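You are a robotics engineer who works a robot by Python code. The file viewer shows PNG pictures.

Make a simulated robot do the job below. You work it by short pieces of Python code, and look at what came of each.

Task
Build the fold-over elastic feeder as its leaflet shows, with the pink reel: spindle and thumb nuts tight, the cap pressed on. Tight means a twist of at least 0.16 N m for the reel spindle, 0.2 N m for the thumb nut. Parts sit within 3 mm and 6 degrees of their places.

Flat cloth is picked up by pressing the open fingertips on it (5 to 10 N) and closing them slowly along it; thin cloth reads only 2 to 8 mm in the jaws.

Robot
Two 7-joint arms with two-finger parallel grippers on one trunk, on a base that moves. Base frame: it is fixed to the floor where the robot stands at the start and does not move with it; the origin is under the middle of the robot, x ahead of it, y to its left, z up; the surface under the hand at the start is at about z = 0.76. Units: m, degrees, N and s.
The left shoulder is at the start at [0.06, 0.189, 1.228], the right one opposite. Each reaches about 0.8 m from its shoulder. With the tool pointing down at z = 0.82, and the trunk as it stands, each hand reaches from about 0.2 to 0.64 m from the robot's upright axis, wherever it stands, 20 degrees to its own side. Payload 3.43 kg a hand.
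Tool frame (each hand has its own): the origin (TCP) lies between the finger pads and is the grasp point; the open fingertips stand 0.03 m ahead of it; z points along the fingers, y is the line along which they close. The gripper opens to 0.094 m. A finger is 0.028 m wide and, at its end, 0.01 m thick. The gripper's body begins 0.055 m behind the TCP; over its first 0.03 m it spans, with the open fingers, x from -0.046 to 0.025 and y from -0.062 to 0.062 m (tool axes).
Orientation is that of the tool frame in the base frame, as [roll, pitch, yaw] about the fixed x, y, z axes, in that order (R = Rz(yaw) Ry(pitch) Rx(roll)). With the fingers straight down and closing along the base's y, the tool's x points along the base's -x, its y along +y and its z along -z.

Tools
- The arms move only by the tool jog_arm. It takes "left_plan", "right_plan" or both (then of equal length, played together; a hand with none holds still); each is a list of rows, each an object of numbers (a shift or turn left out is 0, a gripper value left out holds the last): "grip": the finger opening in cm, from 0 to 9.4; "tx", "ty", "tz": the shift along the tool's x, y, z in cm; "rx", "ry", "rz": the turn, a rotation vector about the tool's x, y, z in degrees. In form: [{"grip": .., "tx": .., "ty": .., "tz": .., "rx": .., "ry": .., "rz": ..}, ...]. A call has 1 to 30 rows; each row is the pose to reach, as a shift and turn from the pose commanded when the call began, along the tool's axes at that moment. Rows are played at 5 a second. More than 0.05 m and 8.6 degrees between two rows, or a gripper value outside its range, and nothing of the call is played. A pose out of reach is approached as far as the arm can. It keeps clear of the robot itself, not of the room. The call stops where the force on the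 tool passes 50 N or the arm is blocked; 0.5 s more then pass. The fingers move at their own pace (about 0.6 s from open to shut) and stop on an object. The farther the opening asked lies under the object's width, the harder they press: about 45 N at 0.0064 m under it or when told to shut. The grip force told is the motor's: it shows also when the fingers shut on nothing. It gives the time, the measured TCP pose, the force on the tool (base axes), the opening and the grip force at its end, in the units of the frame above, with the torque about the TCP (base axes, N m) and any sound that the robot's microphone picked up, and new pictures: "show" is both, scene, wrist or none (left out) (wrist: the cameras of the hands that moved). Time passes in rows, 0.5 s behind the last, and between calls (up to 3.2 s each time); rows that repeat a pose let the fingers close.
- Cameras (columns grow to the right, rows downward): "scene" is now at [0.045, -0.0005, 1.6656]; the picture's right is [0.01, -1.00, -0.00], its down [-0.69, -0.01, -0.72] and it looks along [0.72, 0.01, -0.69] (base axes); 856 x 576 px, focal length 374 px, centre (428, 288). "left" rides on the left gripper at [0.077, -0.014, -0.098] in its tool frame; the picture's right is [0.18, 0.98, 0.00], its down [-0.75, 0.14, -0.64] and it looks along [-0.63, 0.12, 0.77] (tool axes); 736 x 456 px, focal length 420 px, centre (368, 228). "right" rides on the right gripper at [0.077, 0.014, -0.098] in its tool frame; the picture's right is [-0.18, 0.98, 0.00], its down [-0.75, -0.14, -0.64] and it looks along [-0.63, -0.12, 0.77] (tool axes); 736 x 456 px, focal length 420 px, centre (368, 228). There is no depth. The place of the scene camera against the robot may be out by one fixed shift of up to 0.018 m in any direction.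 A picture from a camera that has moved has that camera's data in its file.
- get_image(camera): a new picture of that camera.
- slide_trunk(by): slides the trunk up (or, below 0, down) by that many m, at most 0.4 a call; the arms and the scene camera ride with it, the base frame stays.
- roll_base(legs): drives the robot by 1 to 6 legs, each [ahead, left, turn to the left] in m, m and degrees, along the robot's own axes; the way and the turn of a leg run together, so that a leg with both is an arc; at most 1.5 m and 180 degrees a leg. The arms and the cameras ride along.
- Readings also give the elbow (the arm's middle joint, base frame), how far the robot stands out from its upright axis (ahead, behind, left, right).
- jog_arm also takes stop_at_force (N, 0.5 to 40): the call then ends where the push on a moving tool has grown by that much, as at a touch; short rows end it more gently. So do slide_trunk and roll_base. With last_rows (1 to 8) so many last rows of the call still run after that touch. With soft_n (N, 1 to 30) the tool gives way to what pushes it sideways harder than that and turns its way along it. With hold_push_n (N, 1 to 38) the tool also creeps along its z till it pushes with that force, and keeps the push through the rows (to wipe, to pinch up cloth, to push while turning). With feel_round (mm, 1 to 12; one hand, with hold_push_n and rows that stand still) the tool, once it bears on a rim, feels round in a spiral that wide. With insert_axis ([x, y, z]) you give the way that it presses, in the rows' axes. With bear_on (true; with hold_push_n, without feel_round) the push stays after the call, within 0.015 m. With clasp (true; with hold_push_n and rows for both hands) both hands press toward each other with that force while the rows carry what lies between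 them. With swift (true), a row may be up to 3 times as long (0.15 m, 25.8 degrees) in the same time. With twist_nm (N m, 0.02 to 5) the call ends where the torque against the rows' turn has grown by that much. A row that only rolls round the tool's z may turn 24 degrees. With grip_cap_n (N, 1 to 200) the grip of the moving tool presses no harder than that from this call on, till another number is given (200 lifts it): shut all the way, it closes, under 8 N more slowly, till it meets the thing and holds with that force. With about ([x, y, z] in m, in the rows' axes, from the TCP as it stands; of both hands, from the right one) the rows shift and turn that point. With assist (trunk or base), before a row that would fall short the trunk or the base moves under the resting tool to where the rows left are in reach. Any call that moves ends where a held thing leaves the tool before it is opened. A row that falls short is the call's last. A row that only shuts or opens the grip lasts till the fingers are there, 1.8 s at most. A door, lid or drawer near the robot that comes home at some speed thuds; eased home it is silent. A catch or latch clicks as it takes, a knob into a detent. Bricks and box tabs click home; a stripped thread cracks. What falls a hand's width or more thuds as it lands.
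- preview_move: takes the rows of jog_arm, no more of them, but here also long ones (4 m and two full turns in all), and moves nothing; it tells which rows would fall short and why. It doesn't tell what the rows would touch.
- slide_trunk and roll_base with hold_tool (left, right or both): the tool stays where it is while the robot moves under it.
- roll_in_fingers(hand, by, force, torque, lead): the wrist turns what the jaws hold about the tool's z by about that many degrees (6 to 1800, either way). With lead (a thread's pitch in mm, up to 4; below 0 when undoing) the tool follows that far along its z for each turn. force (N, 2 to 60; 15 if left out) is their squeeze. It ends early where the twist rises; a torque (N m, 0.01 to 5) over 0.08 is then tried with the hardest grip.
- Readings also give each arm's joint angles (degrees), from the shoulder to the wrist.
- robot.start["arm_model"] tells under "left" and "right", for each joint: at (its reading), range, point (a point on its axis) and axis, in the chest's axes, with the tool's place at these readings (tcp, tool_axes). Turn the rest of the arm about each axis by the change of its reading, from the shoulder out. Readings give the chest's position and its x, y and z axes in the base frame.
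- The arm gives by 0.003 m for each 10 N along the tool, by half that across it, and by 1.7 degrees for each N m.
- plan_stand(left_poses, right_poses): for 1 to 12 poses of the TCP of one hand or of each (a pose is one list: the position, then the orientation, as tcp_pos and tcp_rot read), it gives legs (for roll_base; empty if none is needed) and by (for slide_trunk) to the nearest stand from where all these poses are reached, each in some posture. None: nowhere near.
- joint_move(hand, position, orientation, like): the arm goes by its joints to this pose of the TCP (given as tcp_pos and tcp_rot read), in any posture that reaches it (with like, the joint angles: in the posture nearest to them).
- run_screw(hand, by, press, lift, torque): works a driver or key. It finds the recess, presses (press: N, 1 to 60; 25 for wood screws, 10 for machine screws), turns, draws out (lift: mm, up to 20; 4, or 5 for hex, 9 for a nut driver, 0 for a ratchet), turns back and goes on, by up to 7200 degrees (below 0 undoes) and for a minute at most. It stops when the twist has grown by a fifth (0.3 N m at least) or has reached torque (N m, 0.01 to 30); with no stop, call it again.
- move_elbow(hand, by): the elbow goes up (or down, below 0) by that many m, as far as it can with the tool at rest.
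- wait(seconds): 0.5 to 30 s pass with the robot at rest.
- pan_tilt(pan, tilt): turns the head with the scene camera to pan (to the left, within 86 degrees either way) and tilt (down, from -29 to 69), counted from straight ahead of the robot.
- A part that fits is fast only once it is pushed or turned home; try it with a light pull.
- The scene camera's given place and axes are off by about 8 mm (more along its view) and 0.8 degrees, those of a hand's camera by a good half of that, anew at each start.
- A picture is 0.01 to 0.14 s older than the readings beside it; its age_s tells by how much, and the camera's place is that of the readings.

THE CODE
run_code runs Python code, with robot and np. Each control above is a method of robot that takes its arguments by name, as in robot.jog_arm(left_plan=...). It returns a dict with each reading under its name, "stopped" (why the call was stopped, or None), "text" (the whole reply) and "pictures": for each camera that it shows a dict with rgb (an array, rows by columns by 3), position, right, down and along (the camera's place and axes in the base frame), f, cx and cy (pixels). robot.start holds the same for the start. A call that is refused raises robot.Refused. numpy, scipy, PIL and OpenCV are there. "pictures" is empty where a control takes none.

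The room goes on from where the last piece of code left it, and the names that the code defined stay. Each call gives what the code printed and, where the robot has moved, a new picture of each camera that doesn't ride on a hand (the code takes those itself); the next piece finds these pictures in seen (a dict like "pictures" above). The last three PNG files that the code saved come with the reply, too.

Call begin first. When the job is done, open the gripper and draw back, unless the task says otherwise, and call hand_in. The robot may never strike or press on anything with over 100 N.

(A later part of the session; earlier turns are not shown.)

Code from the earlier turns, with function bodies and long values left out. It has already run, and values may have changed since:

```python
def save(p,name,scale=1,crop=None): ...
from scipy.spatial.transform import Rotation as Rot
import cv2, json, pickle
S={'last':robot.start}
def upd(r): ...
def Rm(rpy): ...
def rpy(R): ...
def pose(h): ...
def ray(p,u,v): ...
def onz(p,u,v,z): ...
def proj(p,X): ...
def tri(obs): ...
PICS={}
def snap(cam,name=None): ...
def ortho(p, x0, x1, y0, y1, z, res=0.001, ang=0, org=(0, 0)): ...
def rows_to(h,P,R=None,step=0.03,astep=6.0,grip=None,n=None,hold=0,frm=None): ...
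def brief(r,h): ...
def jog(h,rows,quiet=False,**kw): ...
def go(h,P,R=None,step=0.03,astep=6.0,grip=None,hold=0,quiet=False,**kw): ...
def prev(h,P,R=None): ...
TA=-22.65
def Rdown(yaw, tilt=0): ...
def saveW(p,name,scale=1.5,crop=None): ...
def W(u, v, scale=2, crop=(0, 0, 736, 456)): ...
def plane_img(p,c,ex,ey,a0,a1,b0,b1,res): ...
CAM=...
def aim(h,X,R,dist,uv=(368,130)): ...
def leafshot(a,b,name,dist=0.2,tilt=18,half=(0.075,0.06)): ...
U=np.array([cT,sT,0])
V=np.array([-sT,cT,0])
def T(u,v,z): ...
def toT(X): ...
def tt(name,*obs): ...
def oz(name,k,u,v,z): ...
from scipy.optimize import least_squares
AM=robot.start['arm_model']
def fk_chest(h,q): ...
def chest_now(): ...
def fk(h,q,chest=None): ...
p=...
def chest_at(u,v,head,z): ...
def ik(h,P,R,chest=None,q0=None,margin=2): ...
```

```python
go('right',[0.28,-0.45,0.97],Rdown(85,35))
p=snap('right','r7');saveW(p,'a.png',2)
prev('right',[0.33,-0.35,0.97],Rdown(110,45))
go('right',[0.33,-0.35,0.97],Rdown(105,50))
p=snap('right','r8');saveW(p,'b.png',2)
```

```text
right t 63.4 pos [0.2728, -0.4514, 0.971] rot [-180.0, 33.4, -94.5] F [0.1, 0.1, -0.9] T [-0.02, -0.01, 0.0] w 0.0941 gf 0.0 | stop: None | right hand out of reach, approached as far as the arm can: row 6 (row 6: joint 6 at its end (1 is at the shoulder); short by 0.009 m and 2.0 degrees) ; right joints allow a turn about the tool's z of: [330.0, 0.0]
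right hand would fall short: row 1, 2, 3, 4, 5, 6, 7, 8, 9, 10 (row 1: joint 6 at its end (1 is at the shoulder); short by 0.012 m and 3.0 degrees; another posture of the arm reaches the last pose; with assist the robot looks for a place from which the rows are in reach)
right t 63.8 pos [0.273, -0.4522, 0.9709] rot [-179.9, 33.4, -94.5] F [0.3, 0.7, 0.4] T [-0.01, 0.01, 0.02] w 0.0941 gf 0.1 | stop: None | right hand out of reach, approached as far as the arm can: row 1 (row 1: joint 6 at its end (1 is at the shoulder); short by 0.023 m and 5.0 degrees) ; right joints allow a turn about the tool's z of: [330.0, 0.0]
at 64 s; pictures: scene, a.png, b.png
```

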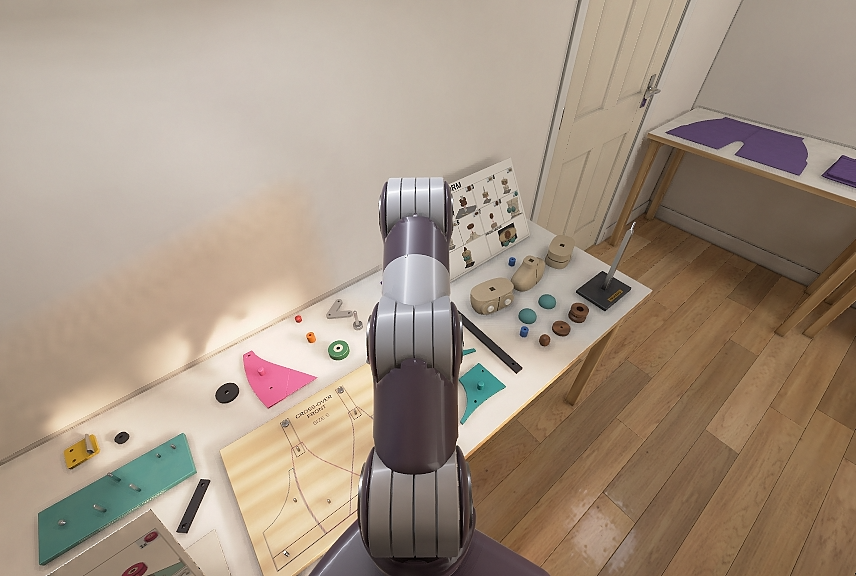

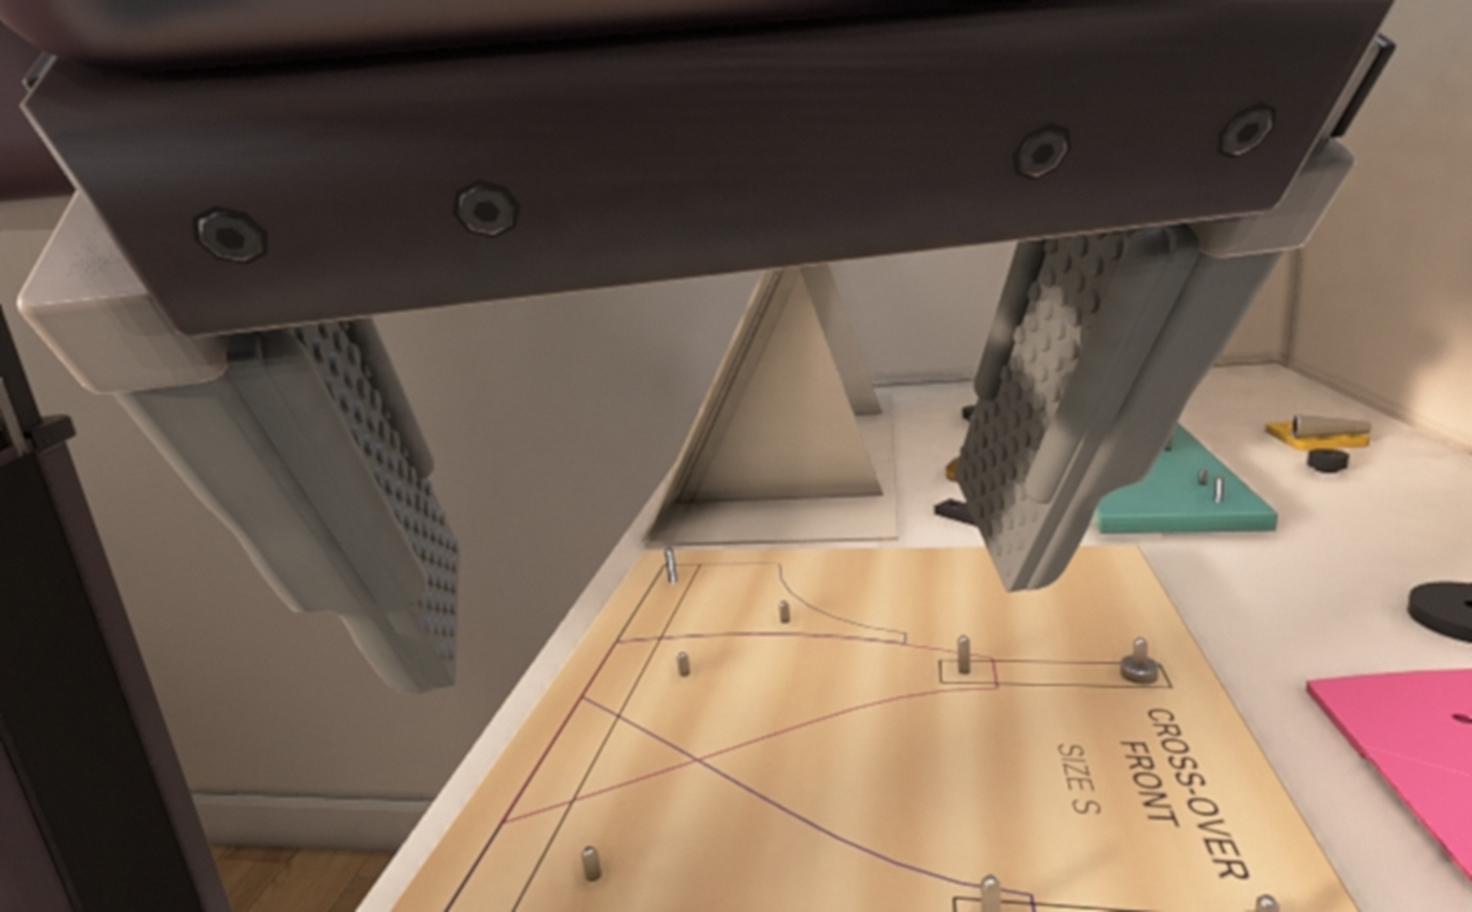

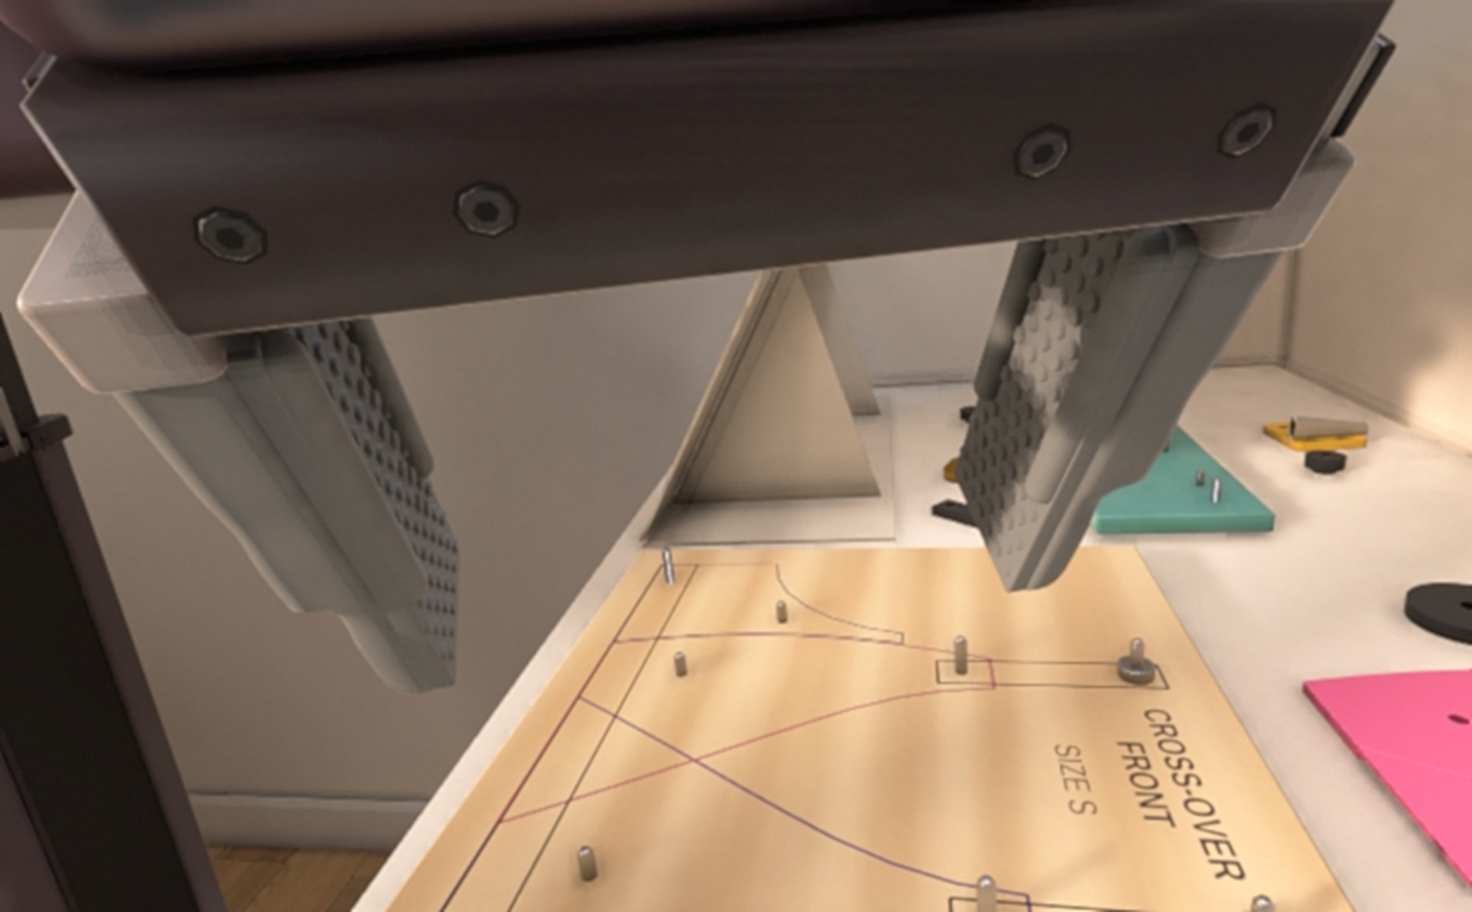

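```python
def onplane(p,uv,ax,val):
    o,d=ray(p,*uv);return o+d*(val-o[ax])/d[ax]
for y in (-0.2,-0.1,0,0.1,0.2):
    print(y,'chest bottom',onplane(PICS['r7'],W(40,196),1,y),'col front',onplane(PICS['r7'],W(200,880),1,y),'collar',onplane(PICS['r7'],W(72,425),1,y))
for z in (0.2,0.25,0.3):
    print(z,[onplane(PICS['r6'],W(*uv),2,z) for uv in ((570,625),(597,448),(465,625),(700,420),(780,430),(560,665))])
print(toT(onz(PICS['s1'],1140/1.7,705/1.7,0)),toT(onz(PICS['s1'],450/1.7,875/1.7,0)),toT(onz(PICS['s0'],330,520,0)),toT(onz(PICS['s4'],1025/1.8,725/1.8,0)))
# reach table: horizontal distance from shoulder axis for tool down at z, by chest height
for cz in (1.23,1.18,1.13,1.08,1.03):
    out=[]
    for z in (0.79,0.85,0.92,1.0):
        ch=(np.array([0,0,cz]),np.eye(3));best=0
        for d in np.arange(0.40,0.62,0.01):
            q,e,a=ik('right',np.array([0.0585+d,-0.188,z]),Rdown(0),ch,q0=[0,50,25,50,0,45,0])
            if e<1 and a<0.5: best=d
        out.append(round(best,2))
    print(cz,out)
```

```text
-0.2 chest bottom [ 0.0789 -0.2     1.0359] col front [ 0.0527 -0.2     0.7345] collar [ 0.0643 -0.2     0.9517]
-0.1 chest bottom [ 0.0328 -0.1     1.0428] col front [-0.0005 -0.1     0.6597] collar [ 0.0142 -0.1     0.9358]
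0 chest bottom [-0.0133  0.      1.0497] col front [-0.0537  0.      0.5849] collar [-0.0358  0.      0.9198]
0.1 chest bottom [-0.0593  0.1     1.0567] col front [-0.1069  0.1     0.5101] collar [-0.0859  0.1     0.9039]
0.2 chest bottom [-0.1054  0.2     1.0636] col front [-0.1601  0.2     0.4353] collar [-0.1359  0.2     0.888 ]
0.2 [array([-0.0993, -0.096 ,  0.2   ]), array([-0.1009,  0.1795,  0.2   ]), array([-0.226 , -0.0966,  0.2   ]), array([0.0415, 0.2315, 0.2   ]), array([0.1561, 0.2121, 0.2   ]), array([-0.1035, -0.1473,  0.2   ])]
0.25 [array([-0.0865, -0.1224,  0.25  ]), array([-0.0881,  0.1378,  0.25  ]), array([-0.2062, -0.123 ,  0.25  ]), array([0.0465, 0.1869, 0.25  ]), array([0.1547, 0.1685, 0.25  ]), array([-0.0905, -0.1709,  0.25  ])]
0.3 [array([-0.0738, -0.1488,  0.3   ]), array([-0.0752,  0.096 ,  0.3   ]), array([-0.1864, -0.1494,  0.3   ]), array([0.0514, 0.1423, 0.3   ]), array([0.1532, 0.125 , 0.3   ]), array([-0.0775, -0.1945,  0.3   ])]
[ 0.2731 -1.174   0.    ] [0.2689 0.5363 0.    ] [0.2839 0.5385 0.    ] [ 0.2722 -1.1709  0.    ]
1.23 [np.float64(0.54), np.float64(0.55), np.float64(0.56), np.float64(0.54)]
1.18 [np.float64(0.55), np.float64(0.56), np.float64(0.55), np.float64(0.52)]
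1.13 [np.float64(0.56), np.float64(0.55), np.float64(0.53), np.float64(0.48)]
1.08 [np.float64(0.55), np.float64(0.54), np.float64(0.5), np.float64(0.43)]
1.03 [np.float64(0.54), np.float64(0.52), np.float64(0.46), 0]
at 64 s; pictures: none, as the robot has not moved
```

```python
def shot(h,name=None,settle=0.5):
    r=upd(robot.wait(seconds=settle))
    p=robot.get_image(camera=h)['pictures'][h]
    p['tcp']=np.array(r[h+'_tcp_pos']);p['Rt']=Rm(r[h+'_tcp_rot']);p['hand']=h;p['w']=r[h+'_gripper_width']
    if name: PICS[name]=p
    return p
X=onz(PICS['r7'],*W(1125,780),0.772);print(toT(X))
TXT=X
go('right',[0.33,-0.40,1.0],Rdown(60,0))
R=Rdown(TA)
go('right',aim('right',TXT,R,0.24),R)
p=shot('right','c0');saveW(p,'a.png',2)
print(p['Rt'].T@(p['position']-p['tcp']),p['Rt'].T@p['along'])
for i in range(4):
    p=shot('right');print(p['tcp'],rpy(p['Rt']),p['Rt'].T@(p['position']-p['tcp']),p['Rt'].T@p['along'],p['position'],p['along'])
```

```text
[ 0.535  -0.1285  0.772 ]
right t 65.7 pos [0.3297, -0.399, 1.0] rot [-179.9, -0.1, -120.0] F [0.0, -0.3, 0.0] T [0.0, 0.03, 0.01] w 0.0941 gf 0.0 | stop: None | right joints allow a turn about the tool's z of: [270.0, -70.0]
right t 69.7 pos [0.4191, -0.3089, 0.8881] rot [179.7, 0.1, 157.3] F [-0.8, 0.0, 0.0] T [0.05, -0.02, 0.01] w 0.0941 gf 0.0 | stop: None | right joints allow a turn about the tool's z of: [170.0, -180.0]
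[ 0.076   0.0152 -0.0977] [-0.6315 -0.1164  0.7667]
[ 0.4191 -0.3089  0.8882] [179.7   0.1 157.3] [ 0.076   0.0152 -0.0976] [-0.6316 -0.1164  0.7666] [ 0.3545 -0.266   0.9857] [ 0.5405 -0.3479 -0.7661]
[ 0.4191 -0.3089  0.8882] [179.7   0.1 157.3] [ 0.0759  0.0151 -0.0976] [-0.6316 -0.1164  0.7666] [ 0.3545 -0.2661  0.9857] [ 0.5405 -0.3479 -0.7661]
[ 0.4191 -0.3089  0.8881] [179.7   0.1 157.3] [ 0.076   0.0152 -0.0977] [-0.6316 -0.1164  0.7667] [ 0.3545 -0.266   0.9857] [ 0.5405 -0.3479 -0.7662]
[ 0.4191 -0.3089  0.8882] [179.7   0.1 157.3] [ 0.0759  0.0151 -0.0976] [-0.6316 -0.1164  0.7666] [ 0.3545 -0.2661  0.9857] [ 0.5405 -0.3479 -0.7661]
at 72 s; pictures: scene, a.png
```

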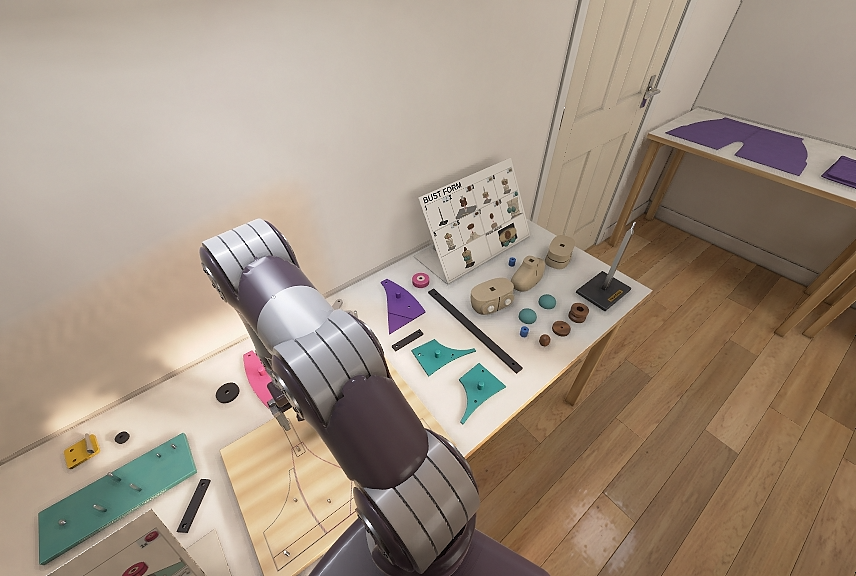

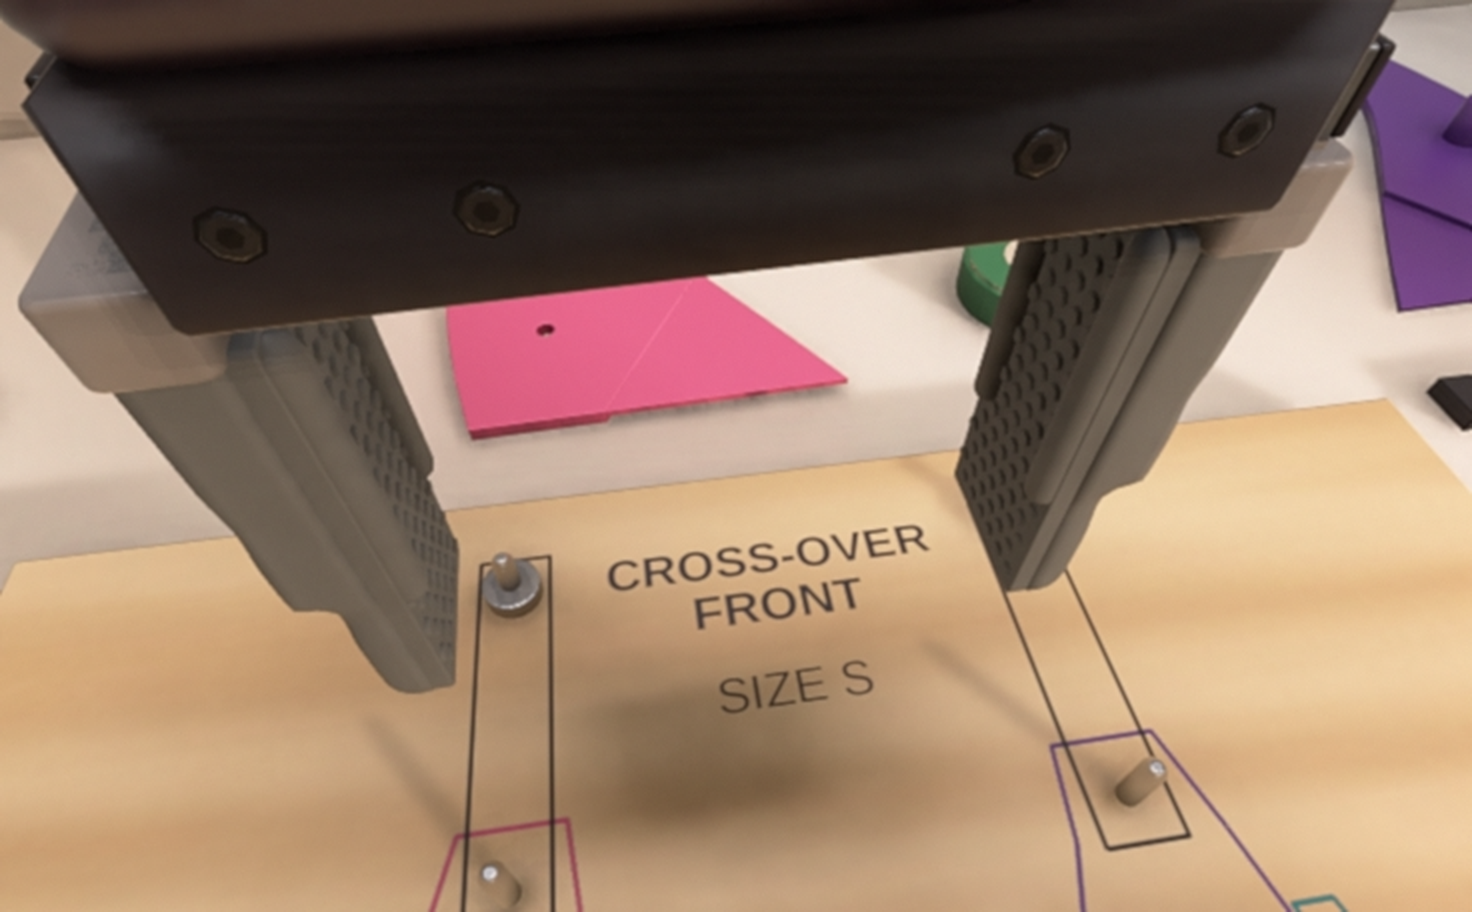

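```python
TXT=onz(PICS['c0'],*W(775,615),0.772)
CAL={'right':[PICS['c0']],'left':[]}
def calviews(h,views):
    for yaw,tilt,roll,dist,uv in views:
        R=Rdown(TA+yaw,tilt)@Rot.from_euler('x',roll,degrees=True).as_matrix()
        P=aim(h,TXT,R,dist,uv)
        low=min((P+R@np.array([x,y,0.03]))[2] for x in(-.014,.014) for y in (-.06,.06))
        assert low>0.815,low
        r=go(h,P,R,quiet=True)
        if 'out of reach' in r['text']: print('short',yaw,tilt,roll)
        p=shot(h);CAL[h].append(p)
        print(yaw,tilt,roll,dist,'cmd-meas mm',np.round((P-p['tcp'])*1000,1),'cam in tool',p['Rt'].T@(p['position']-p['tcp']))
calviews('right',[(0,0,0,0.21,(368,140)),(0,15,0,0.22,(368,110)),(0,-12,0,0.24,(368,200)),(0,0,14,0.24,(330,80)),(0,0,-14,0.24,(400,170)),(0,0,0,0.33,(368,70)),
 (-40,0,0,0.22,(368,150)),(-80,0,0,0.22,(368,150)),(-80,12,0,0.28,(368,90)),(-120,0,0,0.22,(368,150)),(-120,0,12,0.26,(368,200)),(-150,0,0,0.22,(368,150)),(-60,0,-10,0.3,(368,200)),
 (30,0,0,0.22,(368,150)),(60,0,0,0.22,(368,150)),(60,12,0,0.28,(368,90)),(100,0,0,0.22,(368,150)),(100,0,-12,0.26,(368,200)),(135,0,0,0.22,(368,150)),(60,0,0,0.32,(368,210)),(0,0,0,0.28,(368,220))])
```

```text
0 0 0 0.21 cmd-meas mm [-1.1 -0.4  1.3] cam in tool [ 0.0768  0.0148 -0.0978]
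0 15 0 0.22 cmd-meas mm [ 1.7 -0.  -1.1] cam in tool [ 0.0767  0.014  -0.0978]
0 -12 0 0.24 cmd-meas mm [-1.4  0.2  0.5] cam in tool [ 0.0765  0.0151 -0.0984]
0 0 14 0.24 cmd-meas mm [ 1.6 -1.4 -0.2] cam in tool [ 0.0763  0.0146 -0.0979]
0 0 -14 0.24 cmd-meas mm [-0.3  1.1 -0.7] cam in tool [ 0.0753  0.014  -0.0964]
0 0 0 0.33 cmd-meas mm [-0.5  1.7 -0.7] cam in tool [ 0.0773  0.0149 -0.0966]
-40 0 0 0.22 cmd-meas mm [0.9 0.  1.7] cam in tool [ 0.0779  0.0146 -0.098 ]
-80 0 0 0.22 cmd-meas mm [-1.  -1.1  0.2] cam in tool [ 0.0774  0.0151 -0.0981]
-80 12 0 0.28 cmd-meas mm [ 1.4 -0.5 -0.9] cam in tool [ 0.0758  0.0159 -0.0964]
-120 0 0 0.22 cmd-meas mm [-0.8 -0.4 -1.6] cam in tool [ 0.0769  0.0149 -0.0974]
-120 0 12 0.26 cmd-meas mm [-0.3  1.3  0.8] cam in tool [ 0.0775  0.0151 -0.0971]
-150 0 0 0.22 cmd-meas mm [ 1.2 -0.6  1.3] cam in tool [ 0.0781  0.0147 -0.0969]
-60 0 -10 0.3 cmd-meas mm [0.5 0.2 0. ] cam in tool [ 0.077   0.0155 -0.0974]
30 0 0 0.22 cmd-meas mm [-0.8 -0.6  0.8] cam in tool [ 0.0758  0.0141 -0.0977]
60 0 0 0.22 cmd-meas mm [-0.8  0.8  1. ] cam in tool [ 0.0765  0.0138 -0.0984]
60 12 0 0.28 cmd-meas mm [-0.7 -1.2 -1.6] cam in tool [ 0.0765  0.0143 -0.0975]
100 0 0 0.22 cmd-meas mm [ 0.3 -1.3  0.8] cam in tool [ 0.0793  0.0132 -0.0976]
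100 0 -12 0.26 cmd-meas mm [ 2.1  0.5 -1.1] cam in tool [ 0.0769  0.0122 -0.0972]
135 0 0 0.22 cmd-meas mm [-2.   0.5  0.1] cam in tool [ 0.0763  0.0142 -0.0968]
60 0 0 0.32 cmd-meas mm [ 1.7 -0.8  0.4] cam in tool [ 0.0766  0.0138 -0.097 ]
0 0 0 0.28 cmd-meas mm [-0.2  1.4  0.4] cam in tool [ 0.0757  0.0146 -0.0991]
at 121 s; pictures: scene
```

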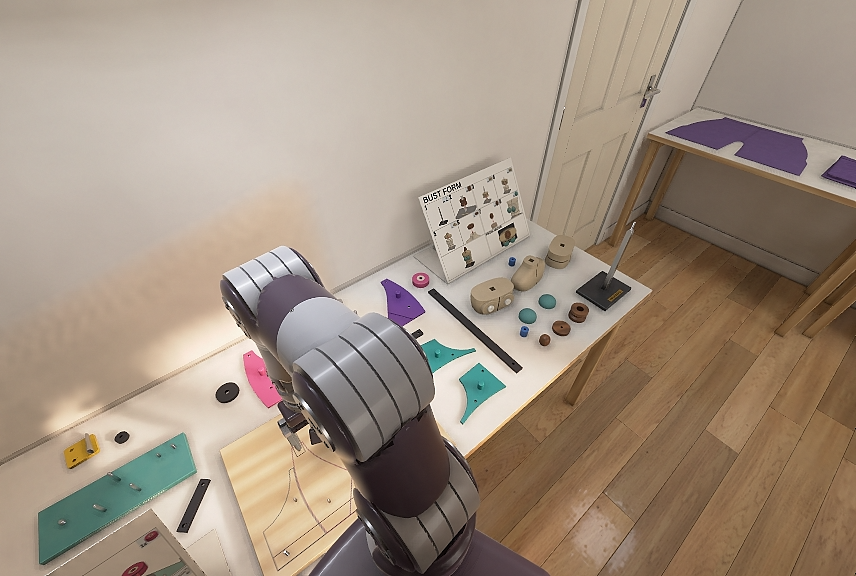

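```python
def hp(img,s=12):
    g=cv2.cvtColor(img,cv2.COLOR_RGB2GRAY).astype(np.float32)+1
    return cv2.GaussianBlur(g/cv2.GaussianBlur(g,(0,0),s)-1,(0,0),1.5)
RES=0.0002
def match_views(views,ref):
    ex,ey=-V,U;A=0.07;B=0.05
    refim=hp(plane_img(ref,TXT,ex,ey,-A,A,-B,B,RES))
    def px2X(x,y): return TXT+(-A+x*RES)*ex+(B-y*RES)*ey
    x0,x1,y0,y1=[int(v) for v in ((A-0.05)/RES,(A+0.052)/RES,(B-0.022)/RES,(B+0.03)/RES)]
    tpl=refim[y0:y1,x0:x1]
    grid=[(x,y) for x in (50,150,255,360,460) for y in (45,105)]+[(190,215),(320,215)]
    obs=[]
    for p in views:
        im=hp(plane_img(p,TXT,ex,ey,-A,A,-B,B,RES))
        m=cv2.matchTemplate(im,tpl,cv2.TM_CCOEFF_NORMED);_,sc,_,loc=cv2.minMaxLoc(m)
        H=np.array([[1,0,loc[0]],[0,1,loc[1]],[0,0,1]],np.float32)
        try:
            cc,H=cv2.findTransformECC(tpl,im,H,cv2.MOTION_HOMOGRAPHY,(3,100,1e-6),None,5)
        except Exception as e: print('fail');obs.append(None);continue
        pts=cv2.perspectiveTransform(np.array([grid],np.float32),H)[0]
        obs.append(np.array([proj(p,px2X(*q)) for q in pts]) if cc>0.8 else None)
        print(round(sc,2),round(cc,2),(loc[0]-x0,loc[1]-y0),end='; ')
    X0=np.array([px2X(x+x0,y+y0) for x,y in grid])
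    return obs,X0,tpl
obsR,X0,tpl=match_views(CAL['right'],CAL['right'][0])
def orth(M):
    u,s,vt=np.linalg.svd(M);return u@vt
for h in CAM: CAM[h]['R']=orth(CAM[h]['R'])
def campose(p,mode):
    if mode=='pic': return np.array(p['position']),orth(np.array([p['right'],p['down'],p['along']]).T)
    h=p['hand'];return p['tcp']+p['Rt']@CAM[h]['pos'],p['Rt']@CAM[h]['R']
def ba(views,obs,X0,mode,fitf=False,fitk=False):
    idx=[i for i,o in enumerate(obs) if o is not None]
    cp=[campose(views[i],mode) for i in idx]
    def f(x):
        dR=Rot.from_rotvec(x[3:6]).as_matrix();X=np.c_[x[11:].reshape(-1,2),np.zeros(len(X0))]
        X[:,2]=x[8]+(X[:,:2]-TXT[:2])@x[9:11]*0
        out=[]
        for (c,Rc),i in zip(cp,idx):
            d=(X-(c+Rc@x[:3]))@(Rc@dR);n=d[:,:2]/d[:,2:]
            n=n*(1+(x[7] if fitk else 0)*(n**2).sum(1,keepdims=True))
            out.append((n*(420+(x[6] if fitf else 0))+[368,228]-obs[i]).ravel())
        return np.r_[np.concatenate(out),x[6:8]*1e-6,x[9:11]]
    s=least_squares(f,np.r_[np.zeros(8),0.772,0,0,X0[:,:2].ravel()],x_scale='jac')
    e=s.fun[:-4].reshape(len(idx),-1,2)
    print('\n',mode,'rms',np.sqrt((e**2).mean()),'dt mm',s.x[:3]*1000,'dr deg',np.degrees(s.x[3:6]),'df,k',s.x[6:8],'z',s.x[8])
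    print(np.round(e.mean(1),1).tolist())
    return s.x
xa=ba(CAL['right'],obsR,X0,'pic');xb=ba(CAL['right'],obsR,X0,'tcp');xc=ba(CAL['right'],obsR,X0,'pic',True);xd=ba(CAL['right'],obsR,X0,'pic',True,True)
```

```text
1.0 1.0 (0, 0); 0.99 1.0 (-1, 5); 0.92 1.0 (2, -15); 0.98 1.0 (-3, 2); 0.98 1.0 (12, 8); 0.98 1.0 (-10, -2); 0.92 0.99 (1, 11); 0.99 1.0 (26, 12); 0.99 0.99 (30, 28); 0.98 0.99 (46, 24); 0.95 0.99 (38, 58); 0.99 0.99 (34, 67); 0.96 0.99 (17, 60); 0.98 0.99 (41, 11); 0.99 1.0 (-14, 5); 0.99 0.99 (-28, 17); 0.96 0.97 (-39, 13); 0.98 0.99 (-33, 37); 0.98 0.99 (-38, 50); 0.99 0.99 (-28, 61); 0.97 0.99 (-40, 16); 0.99 0.99 (4, -15); 
 pic rms 1.0158309544852717 dt mm [-0.205  -0.484  -1.4602] dr deg [ 0.3913 -0.2612  0.0654] df,k [-0. -0.] z 0.7792509596280974
[[-0.9, 0.2], [-0.9, 1.0], [0.0, -1.1], [-1.9, -1.2], [-0.5, 0.8], [0.6, 0.3], [1.1, 1.5], [1.5, 0.3], [-0.6, 1.9], [-1.0, -0.9], [-0.3, -2.7], [0.3, -0.1], [-0.7, 1.9], [1.2, -0.7], [0.9, 0.1], [0.6, 0.1], [-0.2, -0.9], [1.3, 0.4], [-0.2, 0.7], [0.5, -1.4], [-1.1, 0.7], [0.4, -0.9]]

 tcp rms 0.9878846825443048 dt mm [-0.9744 -0.1443 -2.2734] dr deg [0.5813 0.0474 0.0814] df,k [ 0. -0.] z 0.7791275177670619
[[1.0, 0.6], [1.1, -0.6], [-0.7, -1.8], [-0.4, -1.0], [-1.4, 1.4], [-0.4, 0.6], [0.3, -1.0], [0.8, -1.2], [-1.8, 1.5], [0.5, 1.1], [-0.1, -0.1], [0.2, -0.8], [-0.5, 0.8], [1.3, -0.4], [0.2, 1.9], [1.2, 0.7], [0.4, -0.2], [-0.6, -1.9], [-1.6, -0.1], [1.2, -0.0], [-1.2, 0.4], [0.5, 0.3]]

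 pic rms 1.0102876405432868 dt mm [-0.2004  0.2279 -5.51  ] dr deg [ 0.5482 -0.2579  0.0634] df,k [7.279 0.   ] z 0.7792223856774918
[[-0.9, 0.1], [-0.9, 1.0], [-0.0, -1.0], [-1.9, -1.2], [-0.4, 1.0], [0.5, 0.2], [1.0, 1.2], [1.5, 0.3], [-0.6, 1.9], [-1.1, -0.9], [-0.2, -2.7], [0.3, -0.1], [-0.7, 1.8], [1.1, -0.6], [0.9, 0.1], [0.6, 0.1], [-0.2, -1.0], [1.3, 0.4], [-0.2, 0.8], [0.4, -1.5], [-1.1, 0.9], [0.4, -0.9]]

 pic rms 1.0059511586943612 dt mm [-0.1981  0.738  -6.9139] dr deg [ 0.6396 -0.2583  0.0671] df,k [7.7849 0.0324] z 0.7792653261800158
[[-0.8, 0.2], [-0.9, 1.0], [0.0, -1.0], [-1.9, -1.3], [-0.4, 0.9], [0.4, 0.2], [1.0, 1.1], [1.5, 0.3], [-0.6, 1.9], [-1.1, -0.8], [-0.2, -2.7], [0.4, -0.1], [-0.7, 1.8], [1.2, -0.5], [0.9, 0.1], [0.5, 0.1], [-0.2, -0.9], [1.3, 0.4], [-0.2, 0.7], [0.4, -1.5], [-1.1, 1.0], [0.4, -0.9]]
at 121 s; pictures: none, as the robot has not moved
```

```python
def campose(p,mode):
    c1,R1=np.array(p['position']),orth(np.array([p['right'],p['down'],p['along']]).T)
    if mode=='pic': return c1,R1
    h=p['hand'];c2,R2=p['tcp']+p['Rt']@CAM[h]['pos'],p['Rt']@CAM[h]['R']
    if mode=='tcp': return c2,R2
    return (c1+c2)/2,orth(R1+R2)
print(np.mean([p['Rt'].T@(p['position']-p['tcp']) for p in CAL['right']],0),np.std([p['Rt'].T@(p['position']-p['tcp']) for p in CAL['right']],0))
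dd=np.array([Rot.from_matrix(campose(p,'tcp')[1].T@campose(p,'pic')[1]).as_rotvec(degrees=True) for p in CAL['right']]);print(dd.mean(0),dd.std(0))
xe=ba(CAL['right'],obsR,X0,'avg');xf=ba(CAL['right'],obsR,X0,'avg',True)
# focal length check from per-view free poses (shape only)
Xb=np.c_[xe[11:].reshape(-1,2),np.zeros(len(X0))];Xb[:,:2]-=Xb[:,:2].mean(0)
rms,K,dist,_,_=cv2.calibrateCamera([Xb.astype(np.float32)]*len(obsR),[o.astype(np.float32) for o in obsR],(736,456),np.array([[420,0,367.5],[0,420,227.5],[0,0,1.]]),np.zeros(5),flags=cv2.CALIB_USE_INTRINSIC_GUESS|cv2.CALIB_FIX_ASPECT_RATIO|cv2.CALIB_ZERO_TANGENT_DIST|cv2.CALIB_FIX_K2|cv2.CALIB_FIX_K3|cv2.CALIB_FIX_PRINCIPAL_POINT)
print(rms,K,dist)
```

```text
[ 0.0768  0.0145 -0.0975] [0.0009 0.0008 0.0007]
[-0.0672  0.011  -0.0249] [0.0851 0.1002 0.0865]

 avg rms 0.7973697103711945 dt mm [-0.5851 -0.3201 -1.7567] dr deg [ 0.4887 -0.1075  0.0736] df,k [-0. -0.] z 0.7791937406409765
[[0.1, 0.4], [0.1, 0.2], [-0.3, -1.5], [-1.1, -1.1], [-1.0, 1.1], [0.1, 0.4], [0.7, 0.2], [1.2, -0.4], [-1.2, 1.7], [-0.2, 0.1], [-0.2, -1.4], [0.2, -0.5], [-0.6, 1.3], [1.2, -0.5], [0.5, 1.0], [0.9, 0.4], [0.1, -0.6], [0.4, -0.8], [-0.9, 0.3], [0.8, -0.7], [-1.2, 0.6], [0.4, -0.3]]

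 avg rms 0.794169405894986 dt mm [-0.5885  0.1627 -4.4585] dr deg [ 0.5947 -0.1054  0.072 ] df,k [4.8478 0.    ] z 0.7791731828481561
[[0.1, 0.3], [0.1, 0.2], [-0.4, -1.4], [-1.2, -1.1], [-0.9, 1.2], [0.1, 0.4], [0.7, 0.1], [1.2, -0.4], [-1.2, 1.7], [-0.3, 0.1], [-0.2, -1.4], [0.2, -0.4], [-0.6, 1.3], [1.2, -0.5], [0.5, 1.0], [0.9, 0.4], [0.1, -0.6], [0.4, -0.8], [-0.9, 0.3], [0.8, -0.7], [-1.2, 0.7], [0.4, -0.2]]
0.034540068619474965 [[419.9722   0.     367.5   ]
 [  0.     419.9722 227.5   ]
 [  0.       0.       1.    ]] [-0.0021  0.      0.      0.      0.    ]
at 121 s; pictures: none, as the robot has not moved
```

```python
def ba2(views,obs,X0,sp=0.0005,sr=0.0012,spx=0.08):
    idx=[i for i,o in enumerate(obs) if o is not None];N=len(idx);M=len(X0)
    h=views[0]['hand'];cp=[campose(views[i],'avg') for i in idx]
    tp=[(c-Rc@CAM[h]['R'].T@CAM[h]['pos'],Rc@CAM[h]['R'].T) for c,Rc in cp]
    def f(x):
        cpos=CAM[h]['pos']+x[:3];cR=CAM[h]['R']@Rot.from_rotvec(x[3:6]).as_matrix()
        X=np.c_[x[7:7+2*M].reshape(-1,2),np.full(M,x[6])];dv=x[7+2*M:].reshape(N,6);out=[]
        for k,i in enumerate(idx):
            P=tp[k][0]+dv[k,:3];R=tp[k][1]@Rot.from_rotvec(dv[k,3:]).as_matrix()
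            d=(X-(P+R@cpos))@(R@cR);out.append((d[:,:2]/d[:,2:]*420+[367.5,227.5]-obs[i]).ravel()/spx)
        return np.r_[np.concatenate(out),(dv[:,:3]/sp).ravel(),(dv[:,3:]/sr).ravel()]
    s=least_squares(f,np.r_[np.zeros(6),0.779,X0[:,:2].ravel(),np.zeros(6*N)],x_scale='jac')
    cov=np.linalg.inv(s.jac.T@s.jac);sd=np.sqrt(np.diag(cov))[:7];dv=s.x[7+2*M:].reshape(N,6)
    print('dt',s.x[:3]*1000,'+-',sd[:3]*1000,'dr',np.degrees(s.x[3:6]),'+-',np.degrees(sd[3:6]),'z',s.x[6],sd[6],'pose noise',dv[:,:3].std(0)*1000,np.degrees(dv[:,3:].std(0)),'px',s.fun[:N*M*2].std()*spx)
    return dict(pos=CAM[h]['pos']+s.x[:3],R=CAM[h]['R']@Rot.from_rotvec(s.x[3:6]).as_matrix()),s
CC={}
CC['right'],sR=ba2(CAL['right'],obsR,X0)
print(CC)
def fix(p):
    # corrected copy of a hand picture: averaged tool pose + calibrated mount
    h=p['hand'];c,Rc=campose(p,'avg');R=Rc@CAM[h]['R'].T;P=c-R@CAM[h]['pos']
    Rc=R@CC[h]['R']
    q=dict(p);q.update(position=P+R@CC[h]['pos'],right=Rc[:,0],down=Rc[:,1],along=Rc[:,2],cx=367.5,cy=227.5,P=P,R=R,raw=p)
    return q
def base_now():
    x,y,a=S['last']['robot x, y, heading'];return np.array([x,y,0.]),a
def drive(u,v,dhead=0,**kw):
    b,a=base_now();tgt=T(u,v,0);head=TA+dhead
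    legs=[]
    if abs(head-a)>0.7: legs.append([0,0,float(head-a)]);a=head
    d=Rot.from_euler('z',-a,degrees=True).apply(tgt-b)
    legs.append([float(d[0]),float(d[1]),0])
    r=upd(robot.roll_base(legs=legs,**kw));b,a=base_now()
    print('base T',toT(b),'head-TA',a-TA,'stop',r['stopped'],'chest z',r['chest position'][2],[l for l in r['text'].split('\n') if 'bump' in l or 'sound' in l or 'heard' in l])
    return r
go('right',[0.33,-0.30,1.05],Rdown(0))
go('left',[0.33,0.19,1.13],Rdown(0))
drive(0.08,-0.28)
r=upd(robot.pan_tilt(pan=0,tilt=55))
```

```text
dt [ 2.9038 -0.4927 -1.3874] +- [0.357  0.3538 0.9401] dr [ 0.287  -0.0548 -0.0476] +- [0.0284 0.0961 0.1099] z 0.7793346355011729 0.0008051449981511768 pose noise [0.4602 0.3183 0.5194] [0.0249 0.0264 0.0346] px 0.026271814160837747
{'right': {'pos': array([ 0.0797,  0.0134, -0.0996]), 'R': array([[-0.1844, -0.7577, -0.626 ],
       [ 0.9828, -0.1416, -0.1182],
       [ 0.0009, -0.637 ,  0.7708]])}}
right t 123.3 pos [0.332, -0.3004, 1.0516] rot [180.0, -0.4, 179.7] F [-0.3, 0.0, 0.7] T [0.0, -0.04, 0.02] w 0.0941 gf 0.1 | stop: None | right joints allow a turn about the tool's z of: [190.0, -150.0]
left t 124.2 pos [0.3293, 0.1921, 1.1301] rot [-179.8, 0.3, 179.8] F [-1.0, -0.5, -0.3] T [-0.01, 0.0, -0.03] w 0.094 gf 0.0 | stop: None | left joints allow a turn about the tool's z of: [170.0, -170.0]
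base T [ 0.0792 -0.2817  0.    ] head-TA -0.15000000000000213 stop None chest z 1.2176 []
at 129 s; pictures: scene
```

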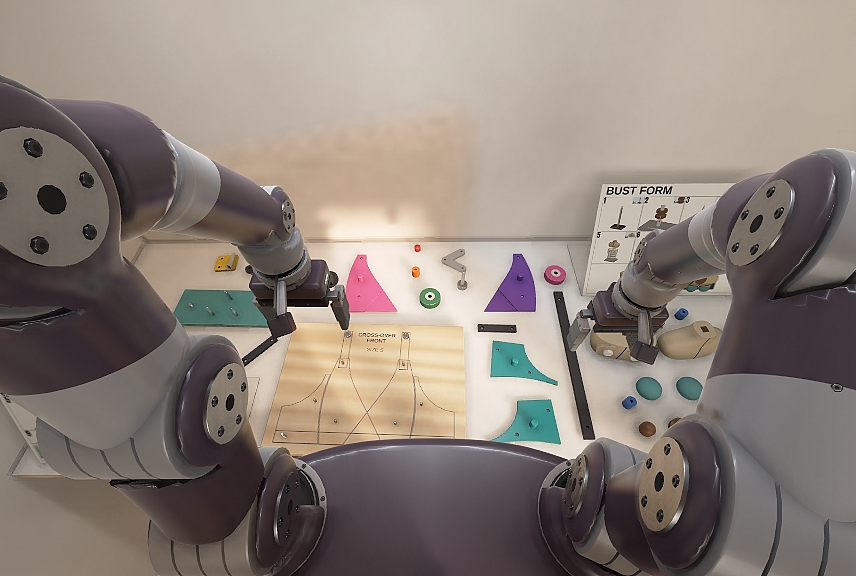

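```python
TXT=TXT.copy();TXT[2]=0.779
TXT=onz(fix(PICS['c0']),*W(775,615),0.779)
R=Rdown(TA)
go('left',aim('left',TXT,R,0.3),R)
import io,contextlib
with contextlib.redirect_stdout(io.StringIO()) as f:
  calviews('left',[(0,0,0,0.24,(368,130)),(0,0,0,0.21,(368,140)),(0,15,0,0.22,(368,110)),(0,-12,0,0.24,(368,200)),(0,0,14,0.24,(330,80)),(0,0,-14,0.24,(400,170)),(0,0,0,0.33,(368,70)),
 (-40,0,0,0.22,(368,150)),(-80,0,0,0.22,(368,150)),(-80,12,0,0.28,(368,90)),(-120,0,0,0.22,(368,150)),(-120,0,12,0.26,(368,200)),(-150,0,0,0.22,(368,150)),(-60,0,-10,0.3,(368,200)),
 (30,0,0,0.22,(368,150)),(60,0,0,0.22,(368,150)),(60,12,0,0.28,(368,90)),(100,0,0,0.22,(368,150)),(100,0,-12,0.26,(368,200)),(135,0,0,0.22,(368,150)),(60,0,0,0.32,(368,210)),(0,0,0,0.28,(368,220))])
print([l for l in f.getvalue().split('\n') if 'short' in l or 'stop' in l])
def roll(h,deg,step=20,**kw):
    n=int(np.ceil(abs(deg)/step));return jog(h,[dict(rz=deg*(i+1)/n) for i in range(n)],quiet=True,**kw)
def rollviews(h):
    go(h,np.r_[TXT[:2],0.852],Rdown(TA),quiet=True)
    out=[]
    for d in (0,45,45,45,-180,-45,-45,135):
        if d: roll(h,d)
        p=shot(h);p['q']=S['last'][h+'_joint angles'];out.append(p);print(p['q'],p['tcp'])
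    return out
ROLL={}
ROLL['left']=rollviews('left')
saveW(ROLL['left'][0],'a.png')
```

```text
left t 130.8 pos [0.3842, -0.3239, 0.9478] rot [179.8, 0.0, 157.5] F [0.0, 0.0, 0.4] T [-0.01, 0.04, -0.02] w 0.094 gf 0.1 | stop: None | left joints allow a turn about the tool's z of: [180.0, -160.0]
[]
[-6.5, 40.1, 53.6, 62.6, -0.2, 23.7, 6.8] [ 0.4411 -0.3357  0.852 ]
[-6.7, 40.5, 52.8, 63.2, -0.5, 23.7, -37.8] [ 0.441  -0.3361  0.8522]
[-6.7, 41.0, 52.0, 63.6, -0.2, 23.7, -83.1] [ 0.4413 -0.3368  0.8524]
[-6.7, 41.1, 51.6, 64.3, -0.1, 23.0, -128.0] [ 0.4412 -0.3373  0.8521]
[-6.7, 40.4, 52.7, 63.3, -0.1, 24.0, 51.7] [ 0.4413 -0.3372  0.8527]
[-6.5, 40.5, 52.3, 63.9, 0.1, 23.3, 96.6] [ 0.4418 -0.3367  0.8531]
[-6.7, 41.0, 51.5, 64.2, -0.2, 23.7, 142.1] [ 0.4411 -0.3365  0.8522]
[-6.6, 39.8, 51.5, 65.3, 0.0, 23.4, 6.8] [ 0.4422 -0.3364  0.8529]
at 197 s; pictures: scene, a.png
```

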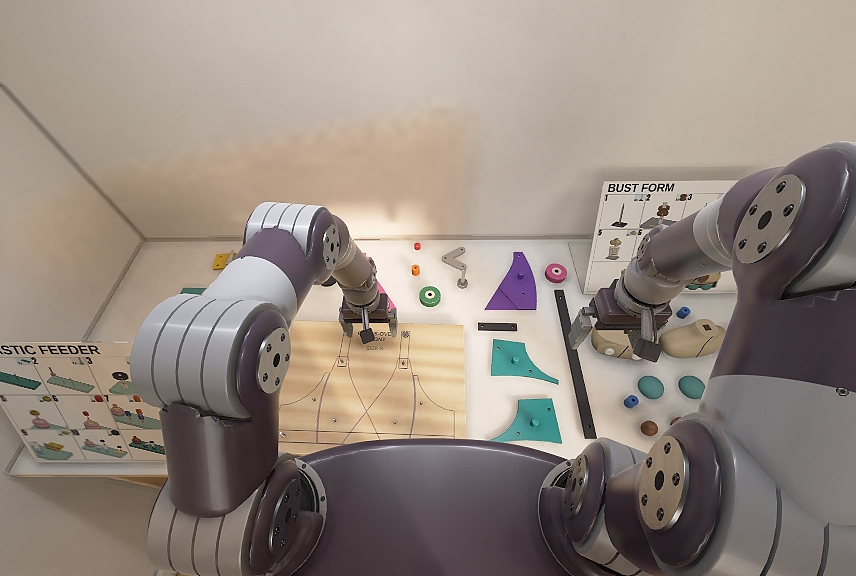

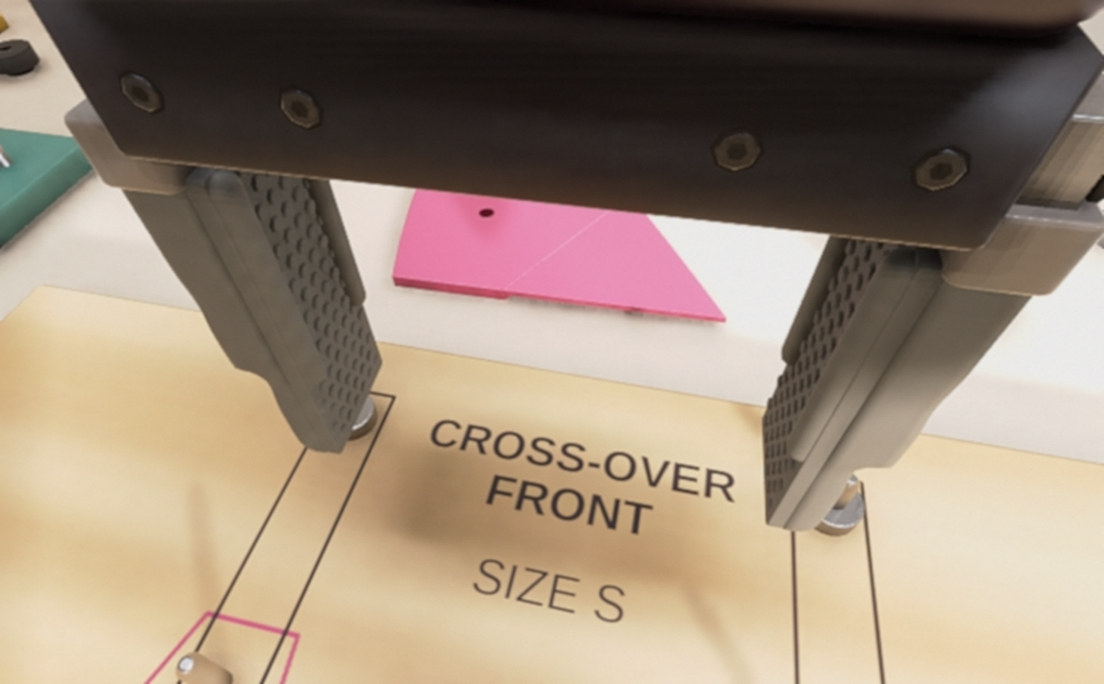

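```python
ref=fix(PICS['c0'])
with contextlib.redirect_stdout(io.StringIO()) as f:
    obsL,X0,tpl=match_views(CAL['left']+ROLL['left'],ref)
print(f.getvalue())
CC['left'],sL=ba2(CAL['left']+ROLL['left'],obsL,X0)
go('left',T(0.45,-0.06,1.10),Rdown(TA))
drive(0.10,-0.10)
go('right',T(0.5,-0.2,1.0),Rdown(TA))
ROLL['right']=rollviews('right')
with contextlib.redirect_stdout(io.StringIO()) as f:
    obsR,X0,tpl=match_views(CAL['right']+ROLL['right'],ref)
CC['right'],sR=ba2(CAL['right']+ROLL['right'],obsR,X0)
print(CC)
```

```text
0.97 1.0 (4, 5); 0.98 1.0 (5, -4); 0.98 1.0 (6, 1); 0.97 0.99 (6, 1); 0.89 0.95 (11, 0); 0.93 0.99 (7, 7); 0.97 0.99 (11, 9); 0.95 1.0 (6, 12); 0.98 0.99 (-2, 8); 0.78 0.89 (1, 6); 0.97 0.99 (-4, 5); 0.96 0.99 (-1, 8); 0.97 0.99 (-4, 3); 0.95 0.98 (-1, 21); 0.94 1.0 (7, -3); 0.97 0.99 (4, -7); 0.74 0.89 (5, -4); 0.98 0.99 (1, -10); 0.96 0.99 (3, -9); 0.98 0.99 (-6, -3); 0.93 0.98 (4, -7); 0.95 0.99 (7, 4); 0.96 0.99 (6, 5); 0.75 0.77 (9, 6); fail
0.7 0.69 (-7, 5); fail
fail
0.88 0.89 (-3, -3); 0.98 0.99 (10, 3); 
dt [ 0.7691 -0.3453  0.1271] +- [0.3092 0.3161 0.9338] dr [-0.5024  0.3244  0.1442] +- [0.027  0.0913 0.1035] z 0.7810535108104669 0.000804502875884006 pose noise [0.5104 0.5575 0.6231] [0.0466 0.0583 0.0581] px 0.11898985027684296
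left t 199.7 pos [0.3922, -0.2294, 1.0992] rot [179.9, -0.1, 157.4] F [-0.5, 0.4, -0.1] T [0.01, 0.01, 0.01] w 0.094 gf 0.1 | stop: None | left joints allow a turn about the tool's z of: [160.0, -170.0]
base T [ 0.1008 -0.0986  0.    ] head-TA -0.05000000000000071 stop None chest z 1.22 []
right t 203.9 pos [0.3852, -0.3769, 1.0016] rot [-179.8, -0.2, 157.3] F [-0.8, 0.4, 0.6] T [0.03, -0.02, -0.01] w 0.0941 gf 0.0 | stop: None | right joints allow a turn about the tool's z of: [150.0, -180.0]
[-21.3, 45.4, 47.5, 64.8, 0.0, 22.3, 21.3] [ 0.444  -0.3383  0.8508]
[-21.4, 45.3, 47.4, 65.3, -0.3, 21.7, 66.3] [ 0.4418 -0.3382  0.8521]
[-21.4, 45.3, 47.0, 65.8, 0.0, 21.5, 111.3] [ 0.4414 -0.3374  0.8512]
[-21.6, 45.4, 46.7, 66.1, -0.8, 21.3, 157.0] [ 0.4416 -0.3371  0.8512]
[-21.3, 45.2, 47.2, 65.8, 0.3, 21.2, -24.4] [ 0.4424 -0.3385  0.8511]
[-21.4, 45.6, 46.7, 65.9, -0.3, 21.6, -68.6] [ 0.4425 -0.3389  0.8519]
[-21.4, 45.6, 46.3, 66.3, -0.2, 21.4, -113.7] [ 0.4414 -0.3362  0.8505]
[-21.5, 46.1, 45.4, 67.1, -0.7, 21.2, 21.7] [ 0.4416 -0.3366  0.8503]
dt [ 3.1446 -0.6753 -1.876 ] +- [0.2932 0.2986 0.9105] dr [ 0.2669 -0.004  -0.1071] +- [0.0256 0.0867 0.1005] z 0.7795206764916136 0.0007991543417546237 pose noise [0.4979 0.4065 0.5673] [0.0339 0.0496 0.0591] px 0.10659608942774389
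{'right': {'pos': array([ 0.0799,  0.0132, -0.1001]), 'R': array([[-0.1831, -0.7577, -0.6264],
       [ 0.9831, -0.1406, -0.1173],
       [ 0.0009, -0.6373,  0.7706]])}, 'left': {'pos': array([ 0.0776, -0.0143, -0.0979]), 'R': array([[ 0.1831, -0.749 , -0.6368],
       [ 0.9831,  0.136 ,  0.1227],
       [-0.0053, -0.6485,  0.7612]])}}
at 220 s; pictures: scene
```

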